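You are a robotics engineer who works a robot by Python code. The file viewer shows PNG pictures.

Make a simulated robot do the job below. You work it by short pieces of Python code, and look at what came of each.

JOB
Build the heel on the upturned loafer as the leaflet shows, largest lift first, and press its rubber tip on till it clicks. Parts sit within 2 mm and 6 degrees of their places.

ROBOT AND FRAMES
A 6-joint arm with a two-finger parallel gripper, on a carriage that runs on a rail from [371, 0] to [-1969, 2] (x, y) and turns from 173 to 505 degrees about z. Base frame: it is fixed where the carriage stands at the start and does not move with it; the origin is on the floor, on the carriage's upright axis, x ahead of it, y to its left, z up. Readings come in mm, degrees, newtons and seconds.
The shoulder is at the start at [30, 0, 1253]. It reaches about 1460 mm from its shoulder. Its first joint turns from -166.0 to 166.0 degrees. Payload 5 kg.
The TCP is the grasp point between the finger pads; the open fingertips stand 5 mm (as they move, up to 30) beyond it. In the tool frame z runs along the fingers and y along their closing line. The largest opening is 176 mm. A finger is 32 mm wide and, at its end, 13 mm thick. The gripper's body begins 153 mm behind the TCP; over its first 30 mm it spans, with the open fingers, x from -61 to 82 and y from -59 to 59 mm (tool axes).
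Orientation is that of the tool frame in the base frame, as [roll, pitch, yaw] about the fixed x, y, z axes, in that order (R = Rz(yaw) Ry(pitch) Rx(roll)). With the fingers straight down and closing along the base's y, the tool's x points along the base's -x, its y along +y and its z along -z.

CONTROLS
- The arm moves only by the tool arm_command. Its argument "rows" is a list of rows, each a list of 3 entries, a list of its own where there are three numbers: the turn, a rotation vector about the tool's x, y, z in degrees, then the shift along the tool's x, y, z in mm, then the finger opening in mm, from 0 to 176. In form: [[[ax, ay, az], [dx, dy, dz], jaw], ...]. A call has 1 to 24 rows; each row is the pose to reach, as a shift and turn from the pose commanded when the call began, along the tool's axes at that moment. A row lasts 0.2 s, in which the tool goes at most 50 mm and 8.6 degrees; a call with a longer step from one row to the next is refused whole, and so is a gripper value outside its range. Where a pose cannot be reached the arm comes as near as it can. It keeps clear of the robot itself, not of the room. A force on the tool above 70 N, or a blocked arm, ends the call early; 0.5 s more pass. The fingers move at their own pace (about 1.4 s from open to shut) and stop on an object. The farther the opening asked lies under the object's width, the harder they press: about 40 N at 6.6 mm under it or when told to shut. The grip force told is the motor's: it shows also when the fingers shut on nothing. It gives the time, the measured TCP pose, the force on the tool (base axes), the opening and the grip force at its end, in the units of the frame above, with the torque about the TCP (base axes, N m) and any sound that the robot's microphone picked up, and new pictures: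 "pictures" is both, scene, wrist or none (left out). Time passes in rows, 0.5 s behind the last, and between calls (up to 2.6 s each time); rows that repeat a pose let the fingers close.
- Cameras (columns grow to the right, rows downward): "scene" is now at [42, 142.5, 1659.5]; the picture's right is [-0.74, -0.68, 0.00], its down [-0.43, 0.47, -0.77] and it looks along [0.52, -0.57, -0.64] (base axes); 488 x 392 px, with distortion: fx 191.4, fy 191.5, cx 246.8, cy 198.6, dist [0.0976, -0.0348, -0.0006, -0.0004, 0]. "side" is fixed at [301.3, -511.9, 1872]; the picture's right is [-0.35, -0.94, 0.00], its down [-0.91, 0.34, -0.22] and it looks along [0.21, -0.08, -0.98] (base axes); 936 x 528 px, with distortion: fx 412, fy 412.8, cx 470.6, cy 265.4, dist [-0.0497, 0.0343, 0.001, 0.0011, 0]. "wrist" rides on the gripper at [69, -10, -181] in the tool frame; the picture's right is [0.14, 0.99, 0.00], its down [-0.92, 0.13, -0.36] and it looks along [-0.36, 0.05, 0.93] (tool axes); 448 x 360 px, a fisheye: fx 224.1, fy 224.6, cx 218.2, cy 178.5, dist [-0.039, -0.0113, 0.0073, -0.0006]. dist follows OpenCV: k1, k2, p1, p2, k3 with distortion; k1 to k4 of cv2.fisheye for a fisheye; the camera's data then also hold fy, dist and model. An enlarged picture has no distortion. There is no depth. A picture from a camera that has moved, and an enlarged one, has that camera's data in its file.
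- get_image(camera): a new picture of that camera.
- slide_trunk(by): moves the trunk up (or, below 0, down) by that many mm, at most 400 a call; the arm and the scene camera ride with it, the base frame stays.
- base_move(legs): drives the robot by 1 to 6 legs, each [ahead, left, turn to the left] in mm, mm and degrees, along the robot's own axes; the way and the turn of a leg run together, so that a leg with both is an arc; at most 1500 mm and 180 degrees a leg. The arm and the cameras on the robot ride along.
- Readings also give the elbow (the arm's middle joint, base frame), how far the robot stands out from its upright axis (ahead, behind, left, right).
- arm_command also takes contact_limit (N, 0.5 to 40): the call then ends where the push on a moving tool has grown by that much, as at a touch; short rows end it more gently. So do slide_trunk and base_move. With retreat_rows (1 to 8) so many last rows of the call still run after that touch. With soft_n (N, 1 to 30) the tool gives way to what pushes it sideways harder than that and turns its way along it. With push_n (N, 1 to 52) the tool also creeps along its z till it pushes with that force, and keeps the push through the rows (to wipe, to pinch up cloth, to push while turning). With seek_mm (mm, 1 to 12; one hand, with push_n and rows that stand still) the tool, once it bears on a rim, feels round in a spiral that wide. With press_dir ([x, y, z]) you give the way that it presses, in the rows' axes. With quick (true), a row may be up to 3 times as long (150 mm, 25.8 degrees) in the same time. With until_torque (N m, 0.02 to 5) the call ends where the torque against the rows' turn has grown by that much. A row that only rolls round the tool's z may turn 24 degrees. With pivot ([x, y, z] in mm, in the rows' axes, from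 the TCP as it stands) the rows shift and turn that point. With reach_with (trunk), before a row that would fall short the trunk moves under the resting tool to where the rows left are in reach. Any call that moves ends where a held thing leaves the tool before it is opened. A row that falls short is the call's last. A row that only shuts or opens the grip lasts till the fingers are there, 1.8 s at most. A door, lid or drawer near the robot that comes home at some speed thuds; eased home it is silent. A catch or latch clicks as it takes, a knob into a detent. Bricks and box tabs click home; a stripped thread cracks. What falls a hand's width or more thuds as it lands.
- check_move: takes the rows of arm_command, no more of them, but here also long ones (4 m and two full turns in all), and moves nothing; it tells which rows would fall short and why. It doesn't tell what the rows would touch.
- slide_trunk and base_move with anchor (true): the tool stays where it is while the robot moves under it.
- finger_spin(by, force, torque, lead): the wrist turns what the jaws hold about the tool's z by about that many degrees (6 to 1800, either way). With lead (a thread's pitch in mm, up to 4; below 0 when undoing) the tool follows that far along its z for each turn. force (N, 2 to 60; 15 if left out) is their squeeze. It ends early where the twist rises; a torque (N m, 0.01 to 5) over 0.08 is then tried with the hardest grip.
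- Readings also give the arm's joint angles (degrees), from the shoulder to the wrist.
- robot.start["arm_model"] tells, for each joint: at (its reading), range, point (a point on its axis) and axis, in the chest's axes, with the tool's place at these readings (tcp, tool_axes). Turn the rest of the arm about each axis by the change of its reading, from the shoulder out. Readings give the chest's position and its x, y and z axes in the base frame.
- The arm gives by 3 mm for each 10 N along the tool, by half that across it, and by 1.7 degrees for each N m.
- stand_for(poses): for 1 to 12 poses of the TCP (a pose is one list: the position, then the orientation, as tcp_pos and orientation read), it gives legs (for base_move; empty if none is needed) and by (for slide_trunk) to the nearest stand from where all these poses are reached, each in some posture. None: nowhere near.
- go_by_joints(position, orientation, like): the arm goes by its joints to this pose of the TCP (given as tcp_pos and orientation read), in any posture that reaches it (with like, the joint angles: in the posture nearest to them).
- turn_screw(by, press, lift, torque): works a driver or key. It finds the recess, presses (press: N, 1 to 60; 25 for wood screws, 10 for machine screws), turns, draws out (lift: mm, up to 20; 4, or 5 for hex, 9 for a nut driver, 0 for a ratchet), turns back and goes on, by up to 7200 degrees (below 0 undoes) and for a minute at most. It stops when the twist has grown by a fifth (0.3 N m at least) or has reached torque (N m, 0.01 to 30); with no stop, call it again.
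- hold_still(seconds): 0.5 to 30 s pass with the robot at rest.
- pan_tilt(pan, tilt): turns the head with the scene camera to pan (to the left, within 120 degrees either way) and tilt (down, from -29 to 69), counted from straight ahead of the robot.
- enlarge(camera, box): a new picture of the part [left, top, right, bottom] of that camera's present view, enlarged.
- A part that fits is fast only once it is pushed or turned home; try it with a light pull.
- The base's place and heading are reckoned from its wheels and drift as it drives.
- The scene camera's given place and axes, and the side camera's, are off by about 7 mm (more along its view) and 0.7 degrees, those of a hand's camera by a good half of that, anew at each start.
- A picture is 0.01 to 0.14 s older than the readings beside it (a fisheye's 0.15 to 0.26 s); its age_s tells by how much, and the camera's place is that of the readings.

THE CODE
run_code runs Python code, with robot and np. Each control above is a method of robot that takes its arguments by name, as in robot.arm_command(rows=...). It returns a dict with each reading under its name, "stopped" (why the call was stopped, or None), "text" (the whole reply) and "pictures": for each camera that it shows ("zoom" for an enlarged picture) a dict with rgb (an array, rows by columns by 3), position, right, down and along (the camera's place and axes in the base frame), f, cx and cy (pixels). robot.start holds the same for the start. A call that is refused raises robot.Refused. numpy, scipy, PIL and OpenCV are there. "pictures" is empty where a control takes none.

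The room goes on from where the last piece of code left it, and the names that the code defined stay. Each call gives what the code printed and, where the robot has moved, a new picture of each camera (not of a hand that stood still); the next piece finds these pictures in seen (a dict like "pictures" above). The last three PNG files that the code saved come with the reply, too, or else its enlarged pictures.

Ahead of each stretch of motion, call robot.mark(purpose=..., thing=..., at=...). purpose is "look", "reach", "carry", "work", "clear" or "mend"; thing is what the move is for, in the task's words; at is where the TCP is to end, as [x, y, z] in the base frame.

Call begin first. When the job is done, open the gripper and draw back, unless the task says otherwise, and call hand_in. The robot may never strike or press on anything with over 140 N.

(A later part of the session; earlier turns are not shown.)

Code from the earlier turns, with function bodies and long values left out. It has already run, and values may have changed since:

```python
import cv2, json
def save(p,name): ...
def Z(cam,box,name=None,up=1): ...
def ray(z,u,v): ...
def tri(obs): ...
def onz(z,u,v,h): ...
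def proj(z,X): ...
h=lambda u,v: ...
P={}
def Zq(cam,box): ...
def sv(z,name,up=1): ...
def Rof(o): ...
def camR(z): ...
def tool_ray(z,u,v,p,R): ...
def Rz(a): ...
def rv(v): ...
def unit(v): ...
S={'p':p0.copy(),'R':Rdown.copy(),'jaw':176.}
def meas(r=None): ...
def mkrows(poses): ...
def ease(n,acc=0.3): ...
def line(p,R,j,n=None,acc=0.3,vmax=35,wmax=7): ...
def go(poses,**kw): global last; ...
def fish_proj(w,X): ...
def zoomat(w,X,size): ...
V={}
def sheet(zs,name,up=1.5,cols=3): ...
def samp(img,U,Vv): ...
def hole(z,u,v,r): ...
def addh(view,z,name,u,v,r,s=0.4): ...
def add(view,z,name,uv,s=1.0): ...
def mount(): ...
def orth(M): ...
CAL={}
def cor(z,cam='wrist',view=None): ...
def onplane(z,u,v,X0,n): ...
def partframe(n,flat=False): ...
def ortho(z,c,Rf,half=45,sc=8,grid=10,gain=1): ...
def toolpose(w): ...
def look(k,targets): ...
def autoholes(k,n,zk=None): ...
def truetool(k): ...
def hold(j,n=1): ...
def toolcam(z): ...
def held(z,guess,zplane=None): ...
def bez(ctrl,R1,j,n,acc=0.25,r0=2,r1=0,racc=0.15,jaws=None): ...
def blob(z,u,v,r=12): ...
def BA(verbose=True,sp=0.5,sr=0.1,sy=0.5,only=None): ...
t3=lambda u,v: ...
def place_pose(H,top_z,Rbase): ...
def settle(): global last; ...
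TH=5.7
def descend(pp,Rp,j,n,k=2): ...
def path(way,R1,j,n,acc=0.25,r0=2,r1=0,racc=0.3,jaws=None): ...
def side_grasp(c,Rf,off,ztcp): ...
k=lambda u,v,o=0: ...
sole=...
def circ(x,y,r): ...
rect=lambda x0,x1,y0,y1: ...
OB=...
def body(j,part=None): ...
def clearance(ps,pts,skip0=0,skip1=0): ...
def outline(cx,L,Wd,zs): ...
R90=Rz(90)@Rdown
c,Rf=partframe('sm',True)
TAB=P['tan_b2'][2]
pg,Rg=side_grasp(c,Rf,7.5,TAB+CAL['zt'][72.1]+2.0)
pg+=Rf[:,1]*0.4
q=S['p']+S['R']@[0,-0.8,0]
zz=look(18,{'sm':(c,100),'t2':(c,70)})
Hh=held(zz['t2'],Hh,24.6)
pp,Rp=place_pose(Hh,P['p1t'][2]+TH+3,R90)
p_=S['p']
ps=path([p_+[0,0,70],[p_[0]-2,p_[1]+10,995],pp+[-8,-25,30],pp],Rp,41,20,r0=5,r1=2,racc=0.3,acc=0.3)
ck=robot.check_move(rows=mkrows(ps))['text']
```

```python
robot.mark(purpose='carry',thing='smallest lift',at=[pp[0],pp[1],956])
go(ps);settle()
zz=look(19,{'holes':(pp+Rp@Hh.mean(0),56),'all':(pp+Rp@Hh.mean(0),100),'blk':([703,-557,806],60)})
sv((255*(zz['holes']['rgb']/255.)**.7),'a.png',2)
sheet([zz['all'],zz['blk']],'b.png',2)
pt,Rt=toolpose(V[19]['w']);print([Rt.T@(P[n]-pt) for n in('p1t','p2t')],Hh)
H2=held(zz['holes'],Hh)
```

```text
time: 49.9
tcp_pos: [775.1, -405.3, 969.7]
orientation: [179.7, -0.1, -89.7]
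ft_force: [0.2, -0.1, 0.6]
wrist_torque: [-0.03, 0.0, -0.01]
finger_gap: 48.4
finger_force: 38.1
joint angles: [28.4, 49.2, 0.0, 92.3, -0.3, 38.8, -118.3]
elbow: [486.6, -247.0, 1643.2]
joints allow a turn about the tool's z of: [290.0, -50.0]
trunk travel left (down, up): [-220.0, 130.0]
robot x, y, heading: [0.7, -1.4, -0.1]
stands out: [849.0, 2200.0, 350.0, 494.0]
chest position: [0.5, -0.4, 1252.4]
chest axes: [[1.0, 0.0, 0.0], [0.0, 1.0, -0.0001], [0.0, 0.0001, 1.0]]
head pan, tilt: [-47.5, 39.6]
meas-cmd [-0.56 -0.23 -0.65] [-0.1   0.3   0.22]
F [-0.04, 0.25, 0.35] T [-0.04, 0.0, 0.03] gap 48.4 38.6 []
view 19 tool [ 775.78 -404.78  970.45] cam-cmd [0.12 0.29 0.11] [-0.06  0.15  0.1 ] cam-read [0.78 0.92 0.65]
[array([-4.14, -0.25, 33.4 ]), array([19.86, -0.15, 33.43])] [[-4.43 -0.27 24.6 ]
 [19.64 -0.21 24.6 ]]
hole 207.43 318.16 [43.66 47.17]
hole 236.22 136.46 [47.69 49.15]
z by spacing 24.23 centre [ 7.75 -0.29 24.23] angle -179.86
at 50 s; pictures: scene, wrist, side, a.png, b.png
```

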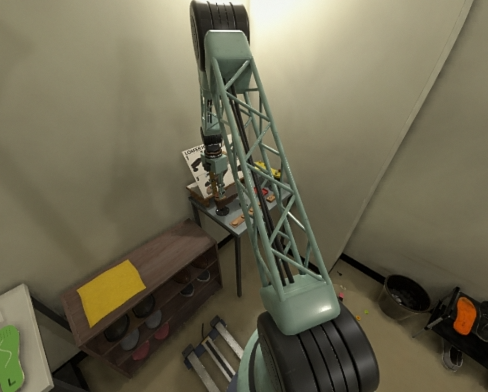

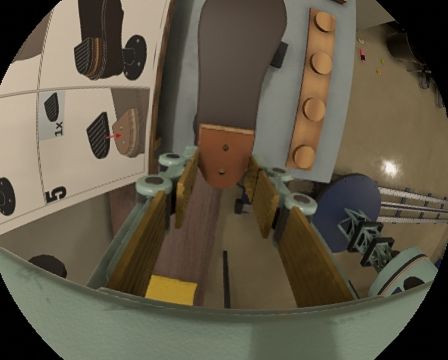

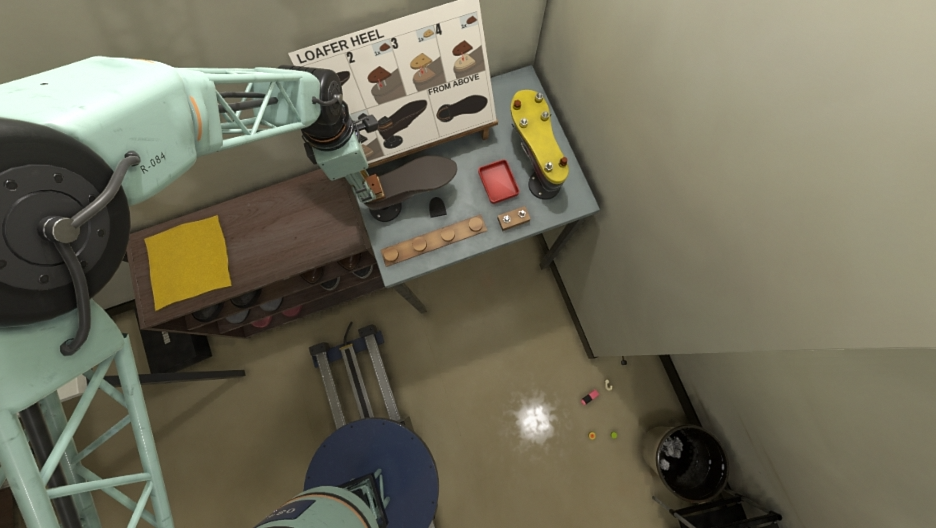

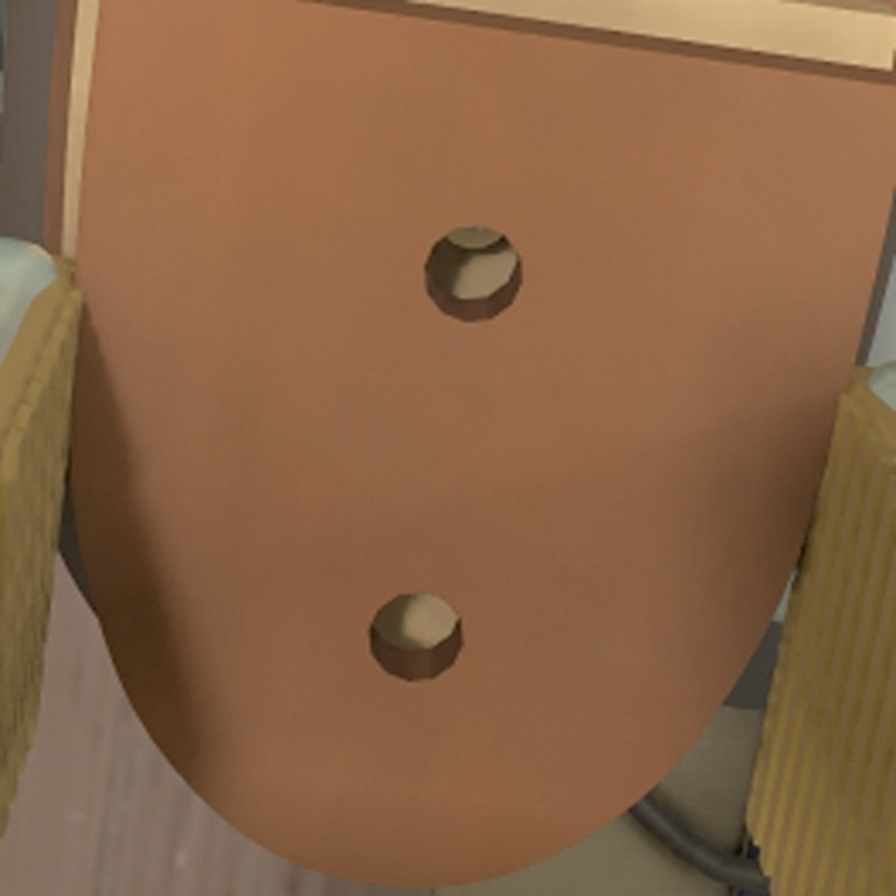

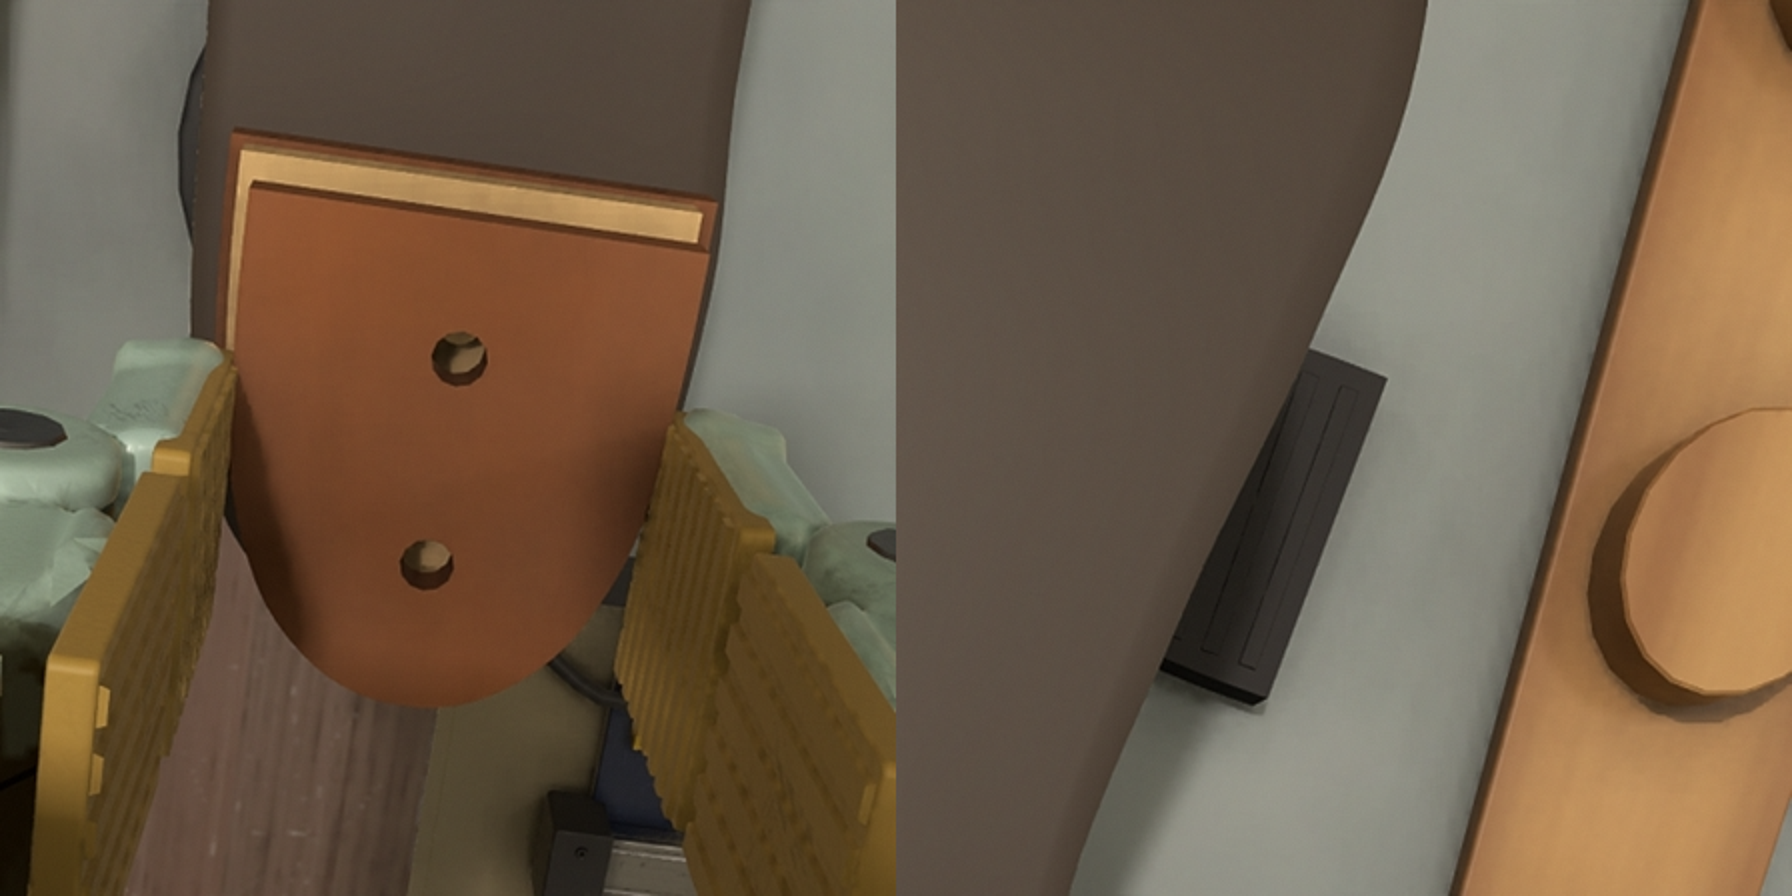

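```python
ztan=P['p1t'][2]-11.3
zc=cor(V[15]['z']['all'],view=15);TANC=[onz(zc,*h(201,130),ztan),onz(zc,*h(785,206),ztan)]
zc=cor(zz['all']);T2=[onz(zc,*h(241,151),ztan),onz(zc,*h(703,212),ztan)]
print(TANC,T2,np.array(T2)-TANC)
zc=cor(zz['holes']);print(onz(zc,*h(475,247),P['p2t'][2]-2.5)-[0,2.5,0],P['p2t'])
zc=cor(zz['blk']);print(onz(zc,*h(1386-896,379),P['blk_c2'][2])-P['blk_c2'],onz(zc,*h(1268-896,698),P['blk_c2'][2])-P['blk_c1'])
sv((255*(zz['holes']['rgb'][100:170,202:272]/255.)**.6),'a.png',12)
```

```text
[array([ 802.99, -438.99,  925.75]), array([ 749.34, -439.14,  925.75])] [array([ 803.07, -440.33,  925.75]), array([ 749.1 , -441.03,  925.75])] [[ 0.08 -1.34  0.  ]
 [-0.25 -1.88  0.  ]]
[ 775.28 -426.11  934.54] [ 775.9  -424.67  937.04]
[ 0.09 -1.95  0.  ] [-0.2  -1.84  0.01]
at 50 s; pictures: a.png
```

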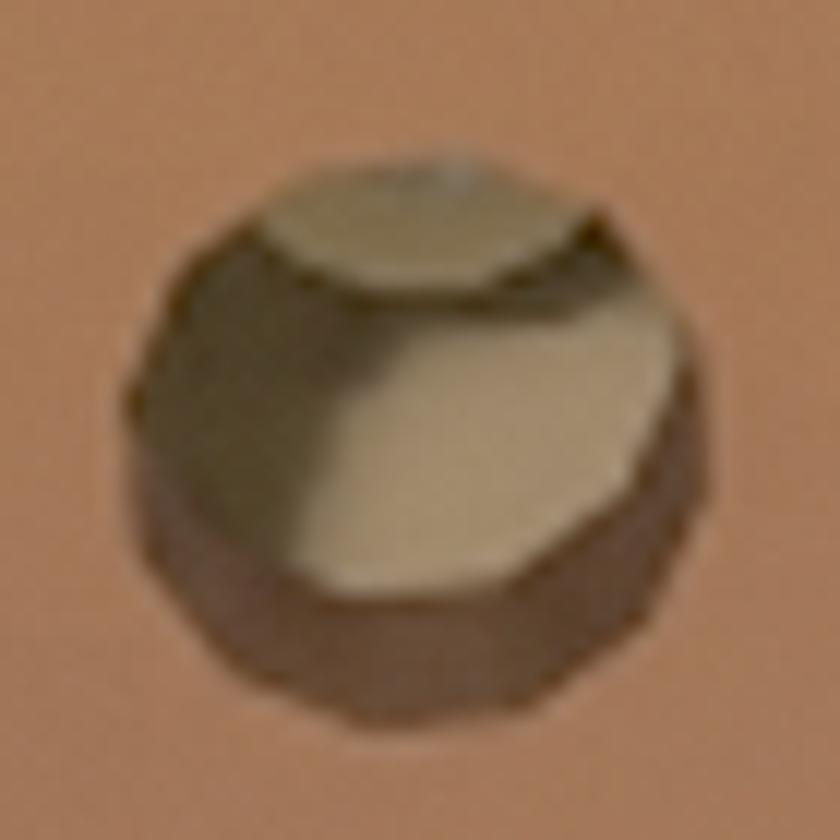

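```python
S['p'],S['R']=toolpose(V[19]['w']);S['p']=S['p']+[0.4,1.45,0]
H2=held(zz['holes'],Hh,24.3)
pp,Rp=place_pose(H2,ztan+5.7+0.3,R90);print(pp-S['p'])
robot.mark(purpose='carry',thing='smallest lift',at=pp.tolist())
go(descend(pp,Rp,41,9,1),contact_limit=4)
settle()
zz=look(20,{'holes':(pp+Rp@Hh.mean(0),56),'all':(pp+Rp@Hh.mean(0),100)})
sheet([(255*(q['rgb']/255.)**.8).astype('uint8') for q in zz.values()],'a.png',2)
sv(Zq('scene',[195,175,257,225]),'c.png',2)
```

```text
hole 207.43 318.16 [43.66 47.17]
hole 236.22 136.46 [47.69 49.15]
z by spacing 24.23 centre [ 7.73 -0.28 24.3 ] angle -179.86
[ -0.56  -1.62 -14.41]
time: 52.7
tcp_pos: [773.7, -406.1, 956.3]
orientation: [179.8, 0.0, -90.0]
ft_force: [-1.2, -0.3, 0.9]
wrist_torque: [-0.01, -0.03, -0.01]
finger_gap: 48.4
finger_force: 38.6
joint angles: [28.6, 50.1, 0.0, 92.3, -0.2, 37.8, -118.5]
elbow: [491.0, -251.1, 1637.5]
joints allow a turn about the tool's z of: [290.0, -50.0]
trunk travel left (down, up): [-220.0, 130.0]
robot x, y, heading: [0.7, -1.4, -0.1]
stands out: [848.0, 2200.0, 350.0, 496.0]
chest position: [0.5, -0.5, 1252.4]
chest axes: [[1.0, 0.0, 0.0], [0.0, 1.0, 0.0], [0.0, 0.0, 1.0]]
head pan, tilt: [-47.5, 39.6]
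stopped in row 9: the force on the tool changed by as much as was asked; the commanded pose now lies on the row's line, as far along as the tool got
meas-cmd [0. 0. 0.] [0. 0. 0.]
F [-0.75, -0.08, 0.41] T [0.0, -0.01, 0.01] gap 48.4 38.4 []
view 20 tool [ 774.34 -406.23  957.04] cam-cmd [ 0.64 -0.13  0.74] [ 0.01 -0.08  0.15] cam-read [ 0.64 -0.13  0.74]
at 53 s; pictures: scene, wrist, side, a.png, c.png
```

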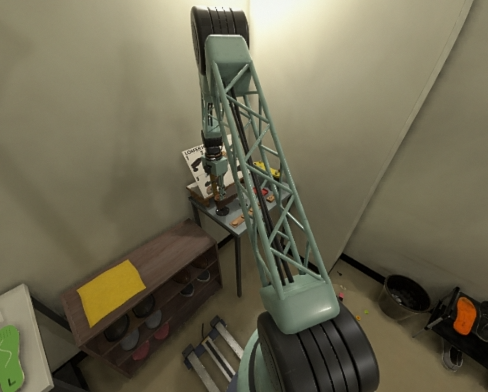

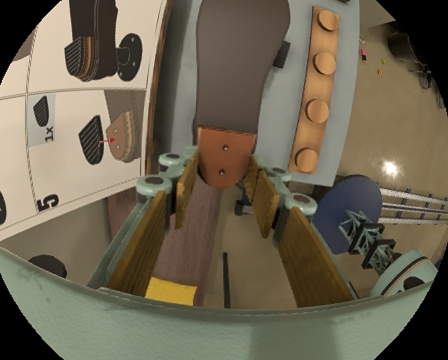

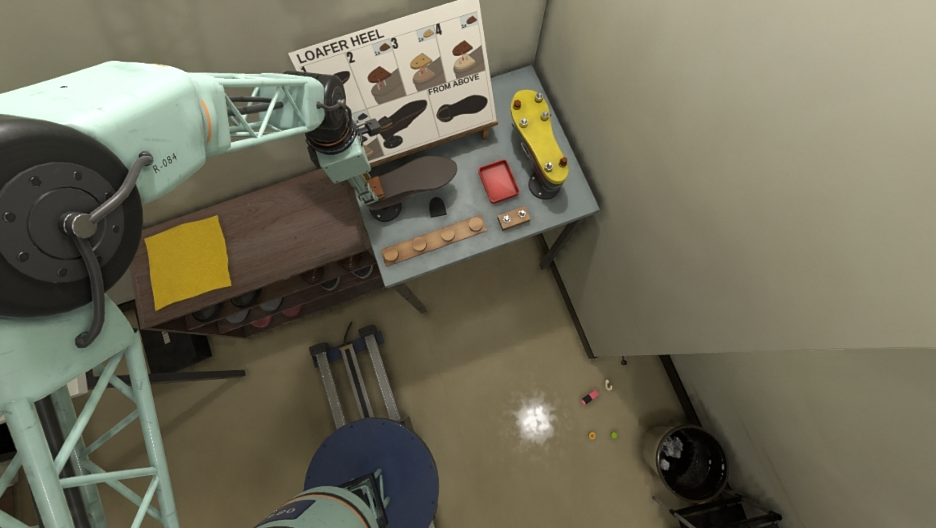

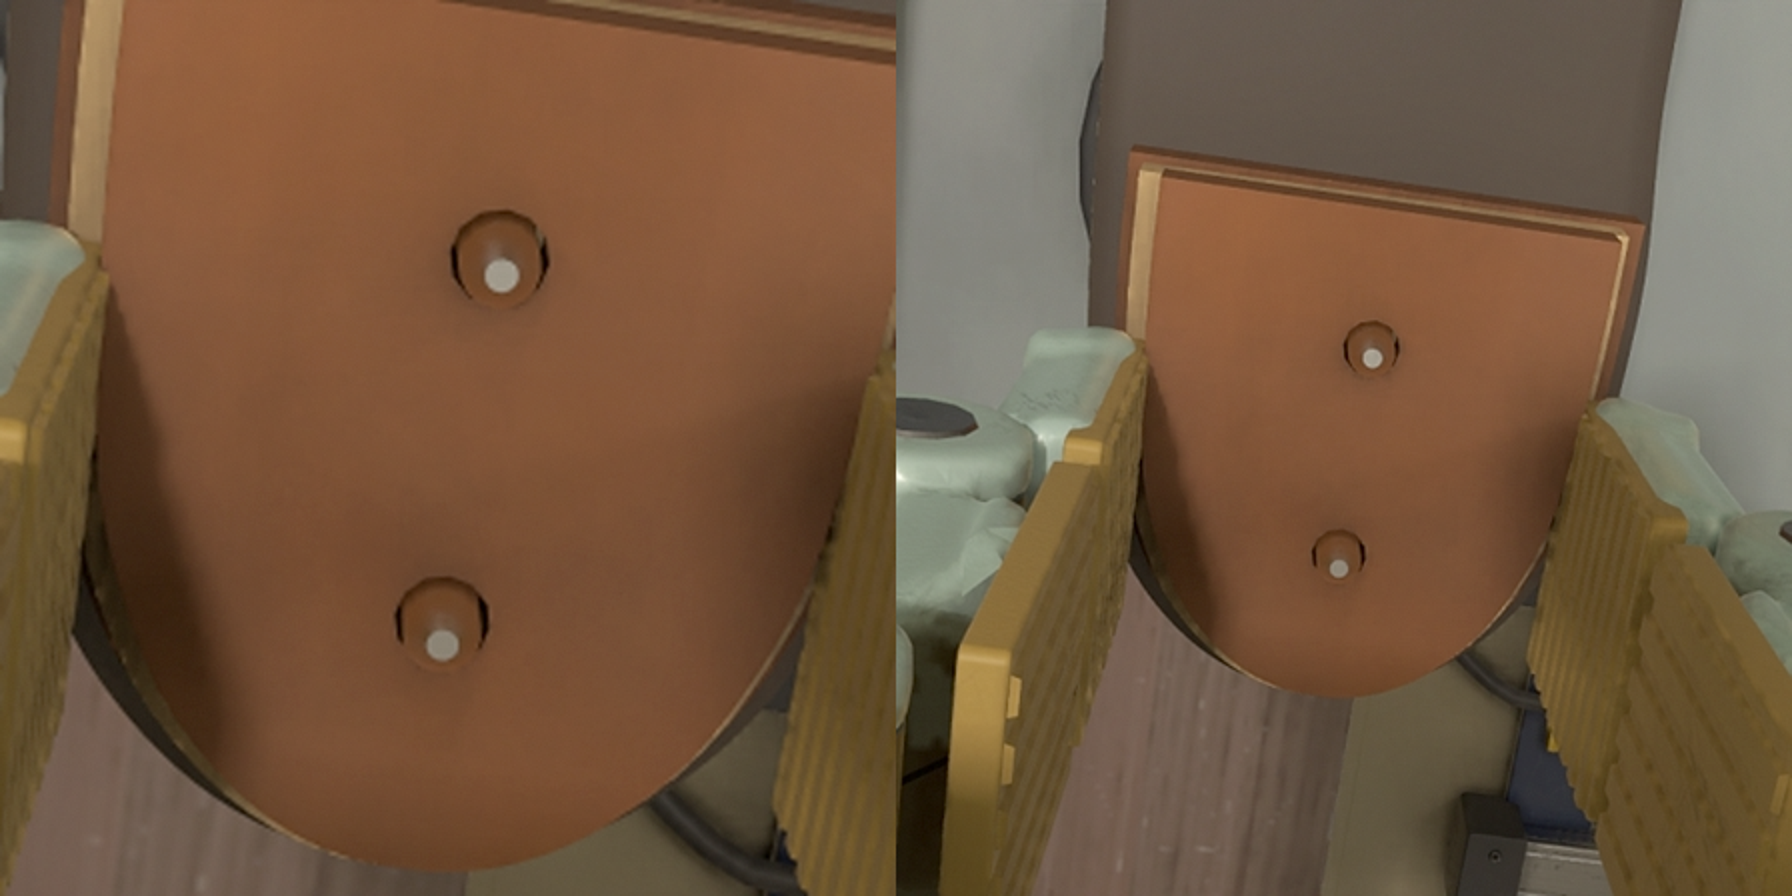

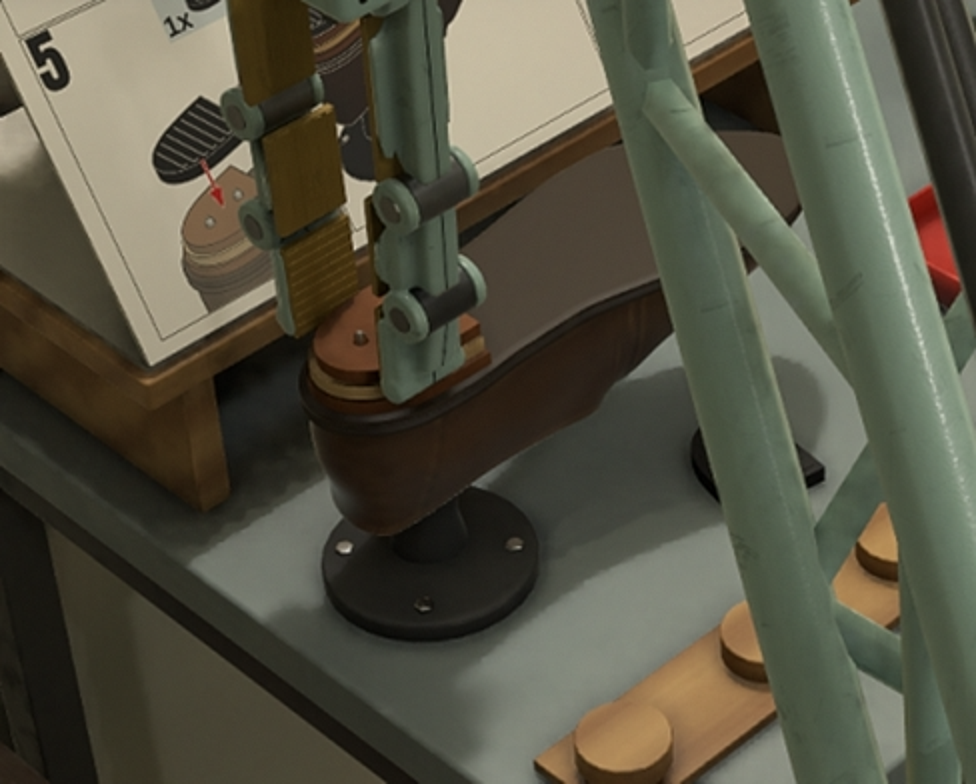

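```python
S['p'],S['R']=toolpose(V[20]['w'])
robot.mark(purpose='clear',thing='smallest lift',at=S['p'].tolist())
go(hold(56,1));settle()
pc=pp+Rp@Hh.mean(0)
zz=look(21,{'holes':(pc,56),'all':(pc+[0,-4,0],80),'ca':(pc+[18,-20,0],50),'cb':(pc+[-18,-20,0],50),'blk':([703,-557,806],60)})
sheet([zz['ca'],zz['cb']],'a.png',2);sv(zz['all'],'b.png',3)
```

```text
time: 54.0
tcp_pos: [773.7, -406.1, 956.3]
orientation: [179.8, 0.0, -89.8]
ft_force: [-0.2, 0.4, -0.3]
mean force: [0.29, -0.11, 0.07]
wrist_torque: [0.01, 0.02, 0.0]
finger_gap: 56.4
finger_force: 0.0
joint angles: [28.6, 50.1, 0.0, 92.3, -0.2, 37.8, -118.5]
elbow: [491.0, -251.1, 1637.5]
joints allow a turn about the tool's z of: [290.0, -50.0]
trunk travel left (down, up): [-220.0, 130.0]
robot x, y, heading: [0.7, -1.4, -0.1]
stands out: [848.0, 2200.0, 350.0, 496.0]
chest position: [0.5, -0.5, 1252.4]
chest axes: [[1.0, 0.0, 0.0], [0.0, 1.0, 0.0], [0.0, 0.0, 1.0]]
head pan, tilt: [-47.5, 39.6]
meas-cmd [-0.64  0.13 -0.74] [-0.01  0.08  0.05]
F [0.0, -0.16, -0.06] T [-0.02, 0.02, -0.05] gap 56.4 0.1 []
view 21 tool [ 774.34 -406.23  957.04] cam-cmd [ 0. -0. -0.] [ 0. -0.  0.] cam-read [ 0.64 -0.13  0.74]
at 55 s; pictures: scene, wrist, side, a.png, b.png
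```

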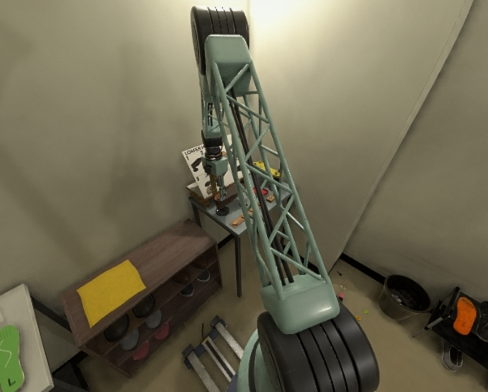

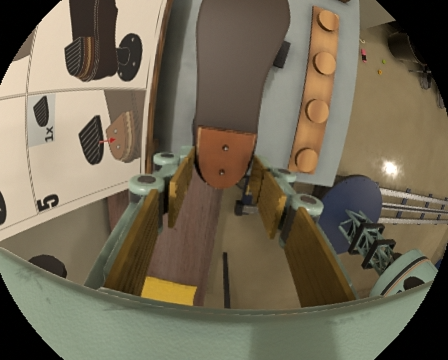

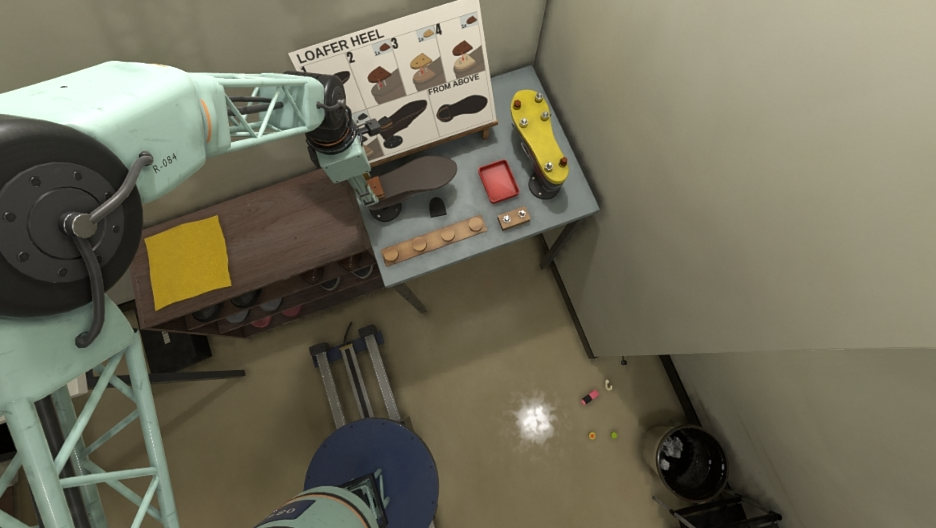

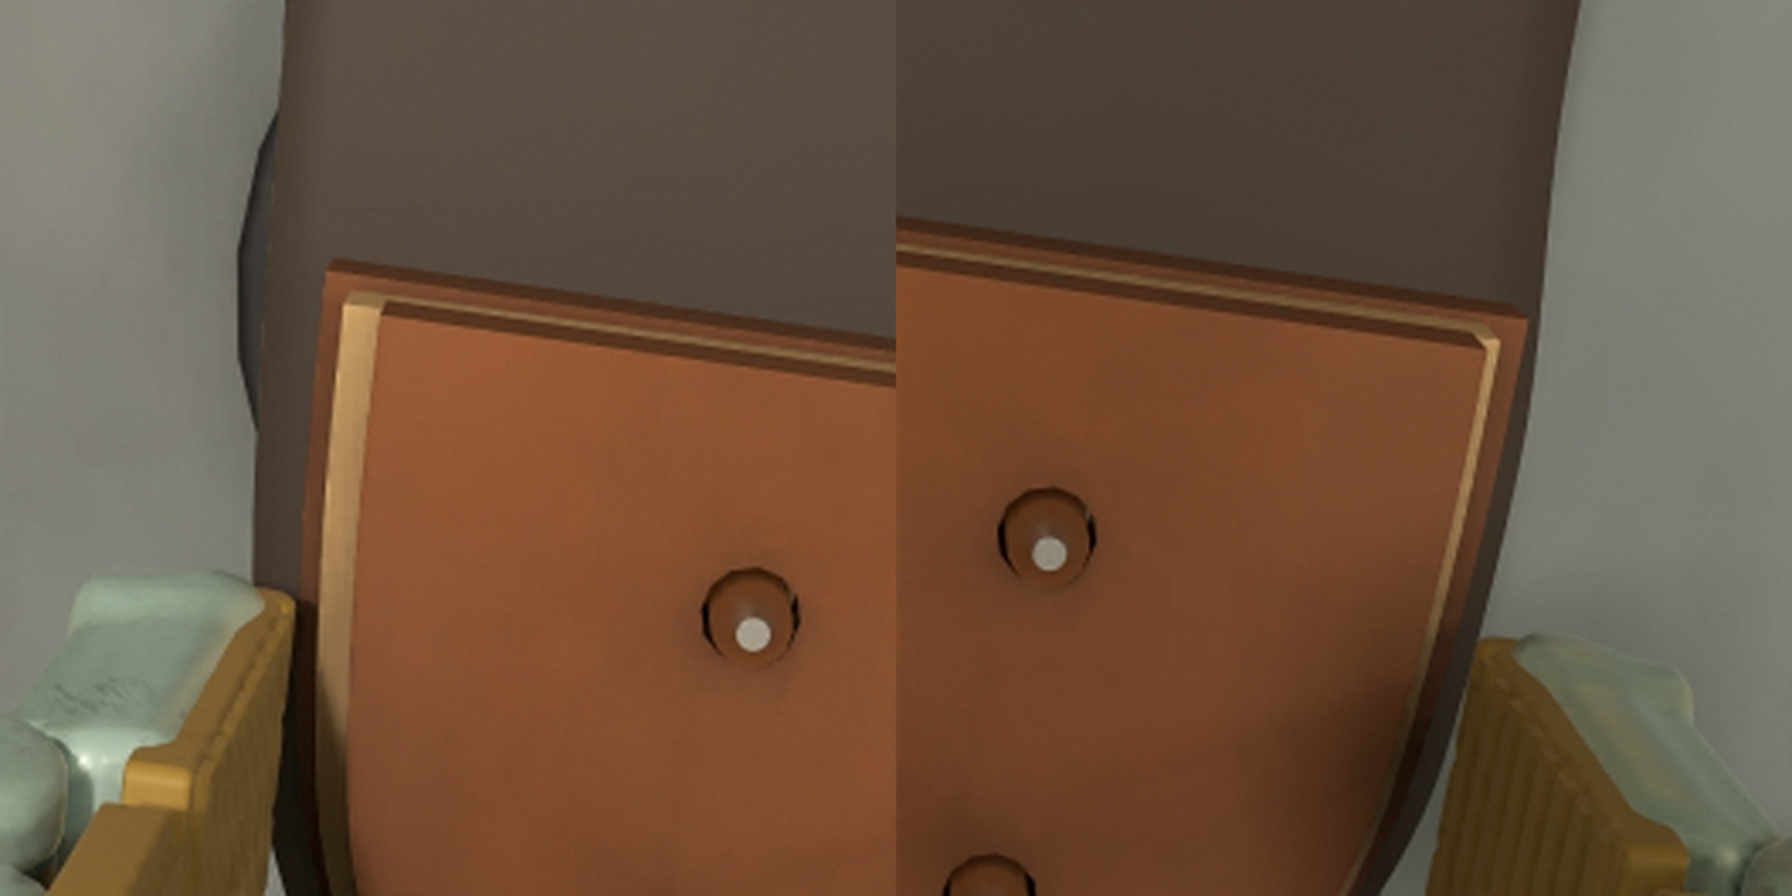

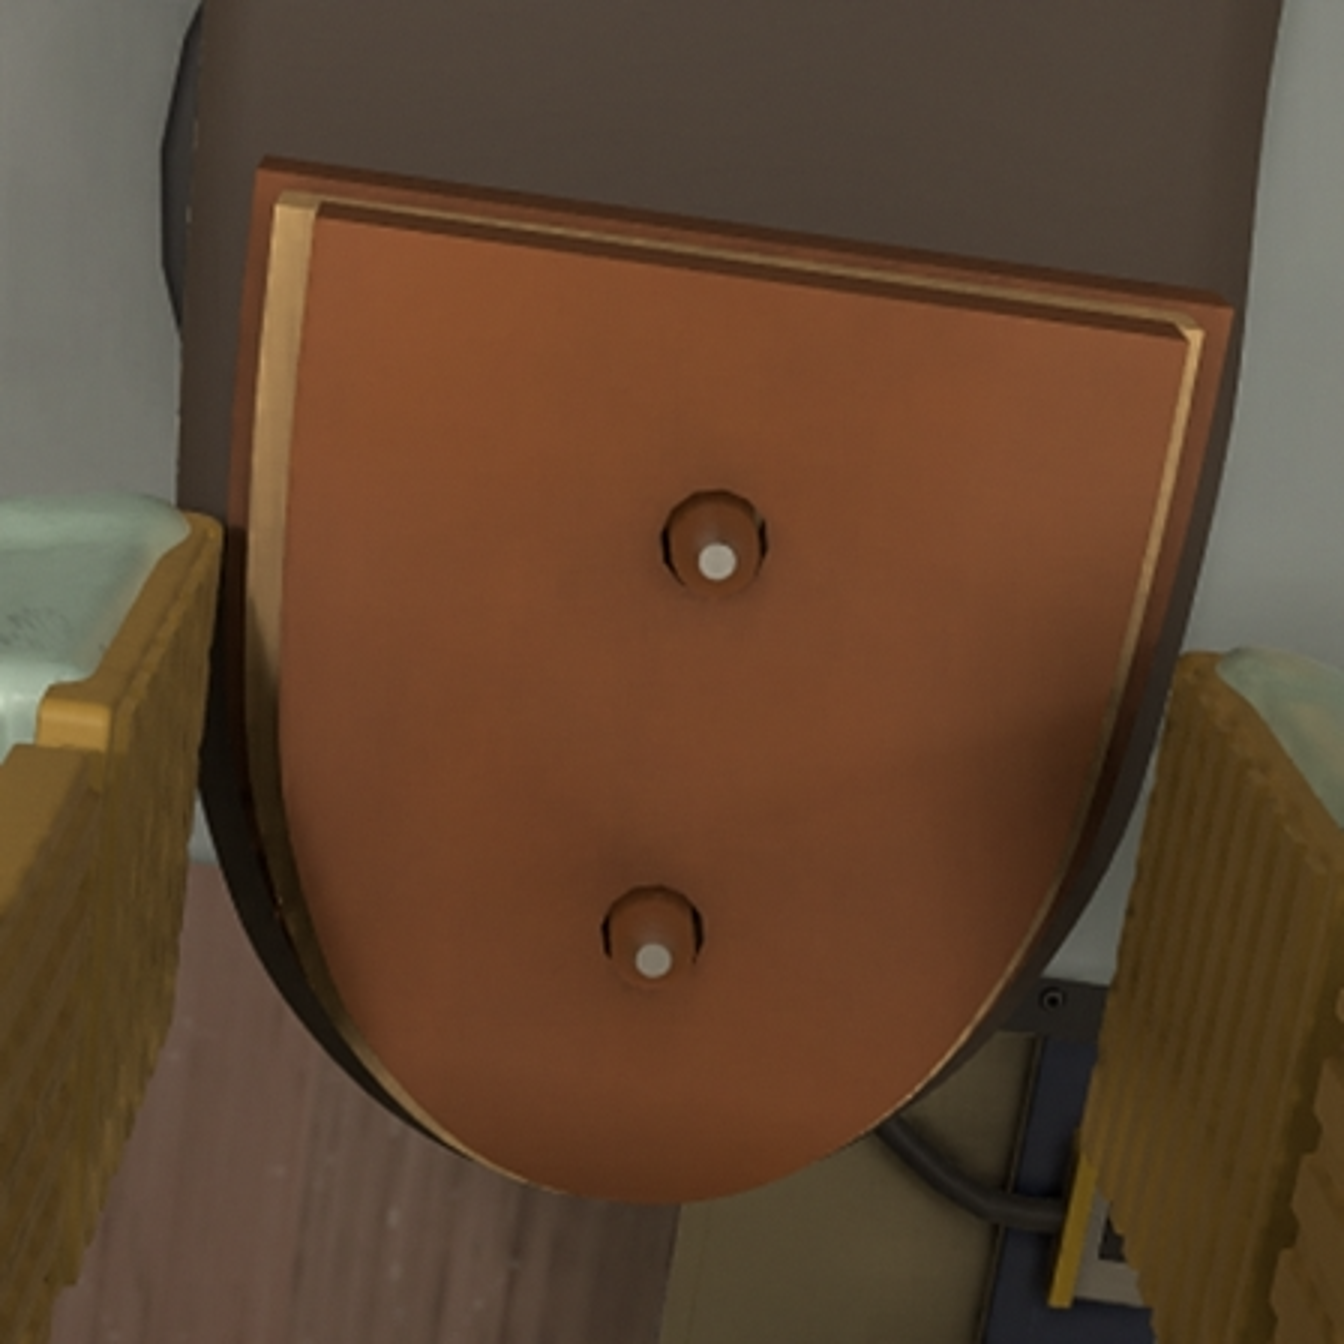

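```python
z=zz['holes'];zc=toolcam(z)
pt,Rt=toolpose(V[21]['w'])
uv=[blob(z,*h(442,645),14),blob(z,*h(501,274),14)];print(uv)
for zt_ in(19,20):
    q=[onz(zc,*a,zt_) for a in uv];print(zt_,q,np.linalg.norm(q[0]-q[1]))
za,zb=toolcam(zz['ca']),toolcam(zz['cb'])
CU={'sm':((379,314),(1486-896,350)),'tan':((343,305),(1500-896,341)),'lg':((326,271),(1528-896,320)),'base':((334,258),(1507-896,304))}
for n,zt_ in(('sm',24.4),('tan',30.4),('lg',36.4),('base',42.4)):
    A,B=onz(za,*h(*CU[n][0]),zt_),onz(zb,*h(*CU[n][1]),zt_);print(n,A,B,np.linalg.norm(A-B))
print('sm bottom',onz(za,*h(387,301),30.4),onz(zb,*h(1471-896,332),30.4))
e=unit((P['blk_c1']-P['blk_c2'])*[1,1,0]);Rb=np.stack([np.cross(e,[0,0,1]),e,[0,0,1]],1);cb=(P['blk_c1']+P['blk_c2'])/2+Rb[:,0]*26.9
print(cb,Rb[:,0],np.linalg.norm(P['blk_c1']-P['blk_c2']),TAB)
TIP=CAL['zt'][72.1]+1.3
def lean_grasp(th,xc,up=0.7):
    a,b,n=Rb.T;t=np.radians(th)
    R=np.stack([-a*np.cos(t)-n*np.sin(t),b,-n*np.cos(t)+a*np.sin(t)],1)
    corner=cb+a*xc;corner[2]=TAB+up
    return corner-R@[16,0,TIP],R
def body2(j):
    pts=[]
    for s in(-1,1):
        for z_ in np.arange(30,-150,-5):
            kn_=min(abs(z_+14),abs(z_+60))<=12
            xw=21 if kn_ else 16.5;t=13 if z_>0 else 27
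            for x in(-xw,xw):
                for y in(0,t/2,t):pts.append((x,s*(j/2+y),z_))
    return np.array(pts,float)
for th in(12,15,18):
    pg,Rg=lean_grasp(th,-6);W=pg+body2(53)@Rg.T
    d=np.array([-cv2.pointPolygonTest(sole,(float(q[0]),float(q[1])),True) for q in W])
    print(th,pg,[(zl_,round(d[(W[:,2]>zl_)&(W[:,2]<zl_+15)&(W[:,1]*s>s*cb[1])].min(),1)) for s in(1,-1) for zl_ in(840,855,870,885,900)])
sv(ortho(cor(V[1]['z']['blk'],view=1),cb,Rb,gain=1.8),'a.png')
sv(V[1]['w']['rgb'][0:170,300:448],'b.png',5)
```

```text
[(np.float64(220.8679229956949), np.float64(322.2625294452116)), (np.float64(250.37746393952042), np.float64(137.5753443717824))]
19 [array([-4.03, -0.45, 19.  ]), array([19.85, -0.37, 19.  ])] 23.881704679996954
20 [array([-4.39, -0.37, 20.  ]), array([19.62, -0.29, 20.  ])] 24.002964089090327
sm [ 34.76 -25.01  24.4 ] [34.66 24.32 24.4 ] 49.32416090496849
tan [ 34.06 -27.55  30.4 ] [34.38 26.23 30.4 ] 53.787673476214735
lg [ 35.07 -29.2   36.4 ] [35.02 28.93 36.4 ] 58.126247807811964
base [ 35.09 -29.17  42.4 ] [34.98 28.58 42.4 ] 57.752939584986166
sm bottom [ 34.67 -24.91  30.4 ] [34.68 24.34 30.4 ]
[ 723.49 -557.52  807.31] [ 0.99 -0.16  0.  ] 44.69098990270544 799.6951193182057
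12 [ 726.98 -558.08  832.51] [(840, np.float64(-15.1)), (855, np.float64(-11.9)), (870, np.float64(-4.4)), (885, np.float64(-5.7)), (900, np.float64(-2.6)), (840, np.float64(-12.2)), (855, np.float64(-9.2)), (870, np.float64(-1.9)), (885, np.float64(-3.1)), (900, np.float64(-0.1))]
15 [ 725.31 -557.81  832.97] [(840, np.float64(-12.9)), (855, np.float64(-9.0)), (870, np.float64(-0.8)), (885, np.float64(-1.2)), (900, np.float64(2.6)), (840, np.float64(-10.1)), (855, np.float64(-6.3)), (870, np.float64(1.7)), (885, np.float64(1.2)), (900, np.float64(5.0))]
18 [ 723.61 -557.54  833.33] [(840, np.float64(-10.6)), (855, np.float64(-6.0)), (870, np.float64(2.9)), (885, np.float64(3.3)), (900, np.float64(7.9)), (840, np.float64(-7.9)), (855, np.float64(-3.4)), (870, np.float64(5.3)), (885, np.float64(5.6)), (900, np.float64(10.1))]
at 55 s; pictures: a.png, b.png
```

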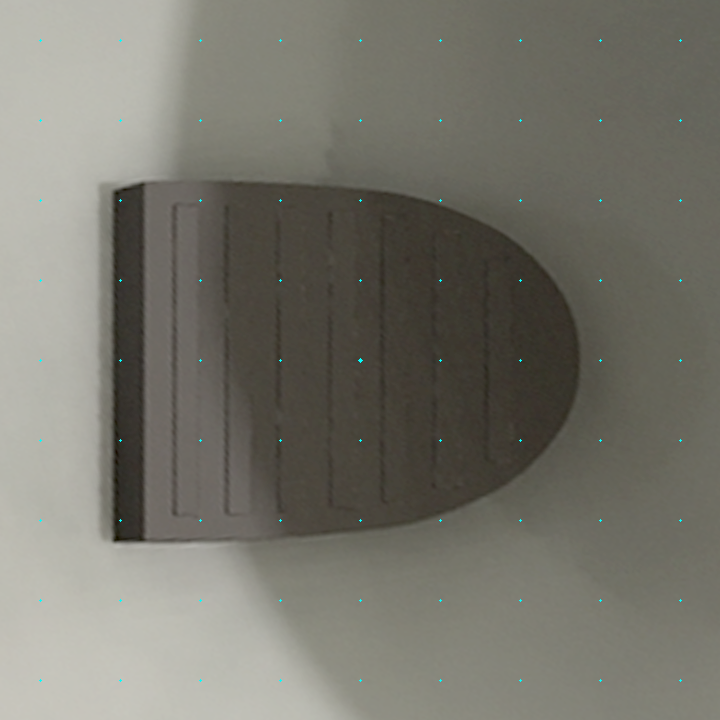

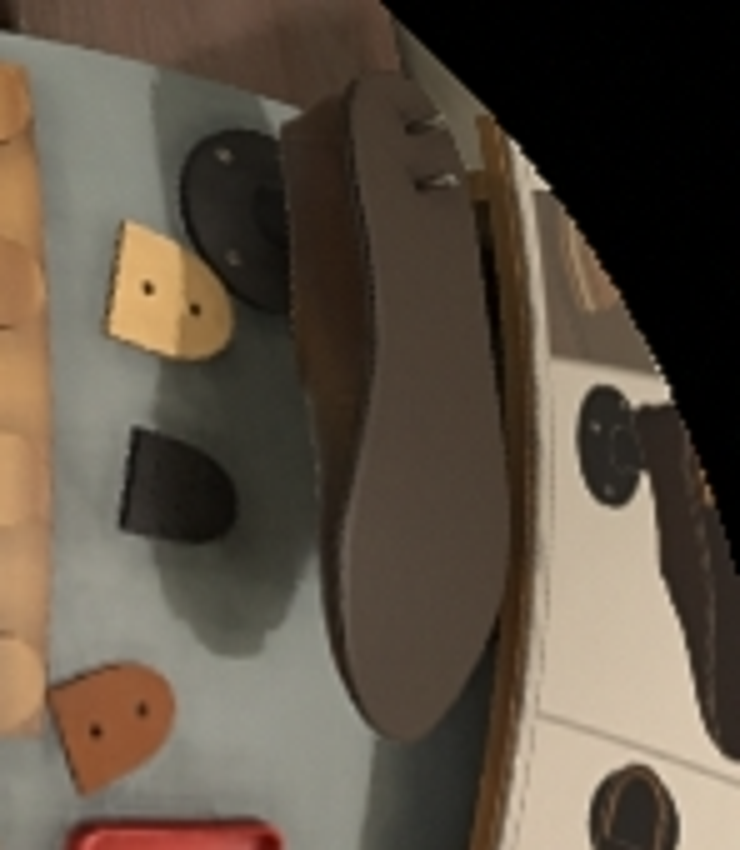

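```python
# stack reference, relative to the pins (tool axes of view 21, origin mid pin tops)
pins21=np.array([onz(zc,*a,19.9) for a in uv]);o21=pins21.mean(0);ex=unit(pins21[1]-pins21[0]);F21=np.stack([ex,np.cross([0,0,1],ex),[0,0,1]],1)
REF={}
for n,zt_ in(('sm',24.4),('tan',30.4),('lg',36.4)):
    REF[n+'A']=F21.T@(onz(za,*h(*CU[n][0]),zt_)-o21);REF[n+'B']=F21.T@(onz(zb,*h(*CU[n][1]),zt_)-o21)
print(REF, 'pins as reported',pt+Rt@o21)
pg,Rg=side_grasp(cb,Rb,-20.5,TAB+TIP+0.7);ph=pg+[-1,0,30]
W=pg+body2(54)@Rg.T;d=np.array([-cv2.pointPolygonTest(sole,(float(q[0]),float(q[1])),True) for q in W]);print('min to sole prism',d[W[:,2]>835].min())
OB['stack']=(OB['stack'][0],900,932.5)
S['p'],S['R']=pt,Rt;p_=S['p']
ps=path([[p_[0],p_[1],995],[pg[0]-10,pg[1]+8,998],[pg[0]-6,pg[1],915],ph],Rg,54,20,r0=2,r1=4,racc=0.2,jaws=[56]*20)
print(np.array([q[0] for q in ps]));clearance(ps,body(56),2,0)
ck=robot.check_move(rows=mkrows(ps))['text'];print(ck)
```

```text
{'smA': array([ 27.04, -24.75,   4.5 ]), 'smB': array([27.09, 24.57,  4.5 ]), 'tanA': array([ 26.32, -27.3 ,  10.5 ]), 'tanB': array([26.82, 26.49, 10.5 ]), 'lgA': array([ 27.33, -28.95,  16.5 ]), 'lgB': array([27.47, 29.18, 16.5 ])} pins as reported [ 774.66 -413.86  937.14]
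min to sole prism 7.4577933766306135
len 299 max step 18.2 8.3
[[ 774.28 -406.33  959.89]
 [ 773.36 -407.91  967.94]
 [ 769.73 -414.18  978.48]
 [ 762.88 -426.02  987.1 ]
 [ 754.26 -440.89  992.41]
 [ 745.23 -456.49  995.19]
 [ 736.12 -472.23  996.38]
 [ 727.   -488.03  996.43]
 [ 718.02 -503.84  995.08]
 [ 709.36 -519.49  991.57]
 [ 701.56 -534.29  984.46]
 [ 696.22 -545.86  971.68]
 [ 695.36 -550.48  954.25]
 [ 696.37 -551.93  936.09]
 [ 697.55 -552.98  917.92]
 [ 698.87 -553.68  899.97]
 [ 700.17 -554.06  883.77]
 [ 701.27 -554.22  870.92]
 [ 702.   -554.26  862.67]
 [ 702.25 -554.26  859.83]]
{'loafer': (8.5, 19), 'stack': (8.9, 2), 'pins': (21.4, 2)}
every row is in reach
at 55 s; pictures: scene, wrist, side
```

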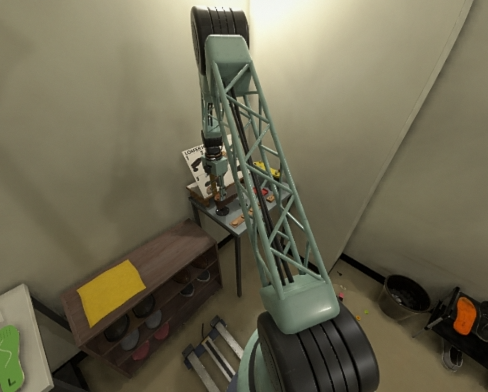

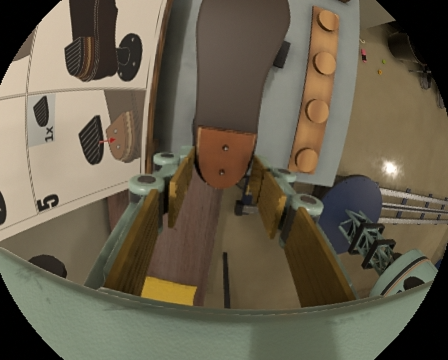

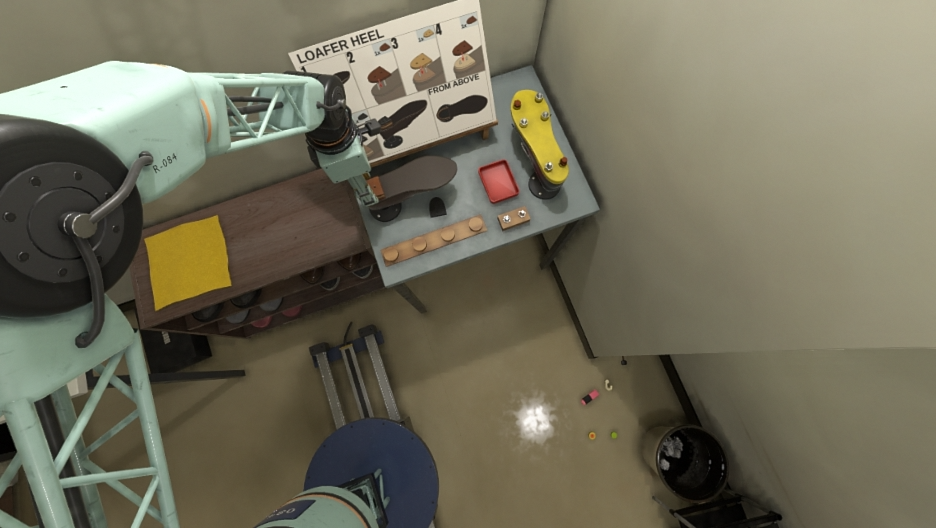

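```python
ps=path([[p_[0],p_[1],995],[pg[0]-10,pg[1]+8,998],[pg[0]-6,pg[1],915],ph],Rg,53,22,r0=2,r1=6,racc=0.2,jaws=[56]*8+[53]*14)
clearance(ps,body(55),2,0)
robot.mark(purpose='reach',thing='rubber tip',at=pg.tolist())
go(ps);settle()
zz=look(22,{'blk':(cb,66),'wide':(cb,150)})
sv(255*(zz['blk']['rgb']/255.)**.55,'a.png',3)
sv(Zq('side',[380,150,480,230]),'c.png',1)
print([proj(cor(zz['blk']),P[n])*3+1 for n in('blk_c1','blk_c2')])
```

```text
len 299 max step 16.6 8.3
{'loafer': (8.5, 21), 'stack': (6.7, 2), 'pins': (20.9, 2)}
time: 59.2
tcp_pos: [702.3, -555.3, 859.8]
orientation: [179.8, 0.1, 170.9]
ft_force: [1.6, -0.2, -1.3]
wrist_torque: [0.05, 0.01, 0.01]
finger_gap: 53.4
finger_force: 0.1
joint angles: [39.6, 57.9, 0.0, 88.5, 0.4, 33.6, -30.8]
elbow: [474.3, -366.0, 1558.4]
joints allow a turn about the tool's z of: [200.0, -140.0]
trunk travel left (down, up): [-220.0, 130.0]
robot x, y, heading: [0.7, -1.4, -0.1]
stands out: [774.0, 2200.0, 350.0, 627.0]
chest position: [0.5, -0.5, 1252.4]
chest axes: [[1.0, 0.0, 0.0], [0.0, 1.0, 0.0], [0.0, 0.0, 1.0]]
head pan, tilt: [-47.5, 39.6]
meas-cmd [ 0.05 -1.04 -0.03] [ 0.18 -0.13  0.05]
F [0.04, -0.11, 0.14] T [0.01, -0.03, 0.04] gap 53.4 0.0 []
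view 22 tool [ 701.75 -553.77  859.48] cam-cmd [-0.5   0.49 -0.34] [-0.   -0.07  0.09] cam-read [-0.45  1.53 -0.52]
[array([1159.64,  259.11]), array([322.98, 144.78])]
at 60 s; pictures: scene, wrist, side, a.png, c.png
```

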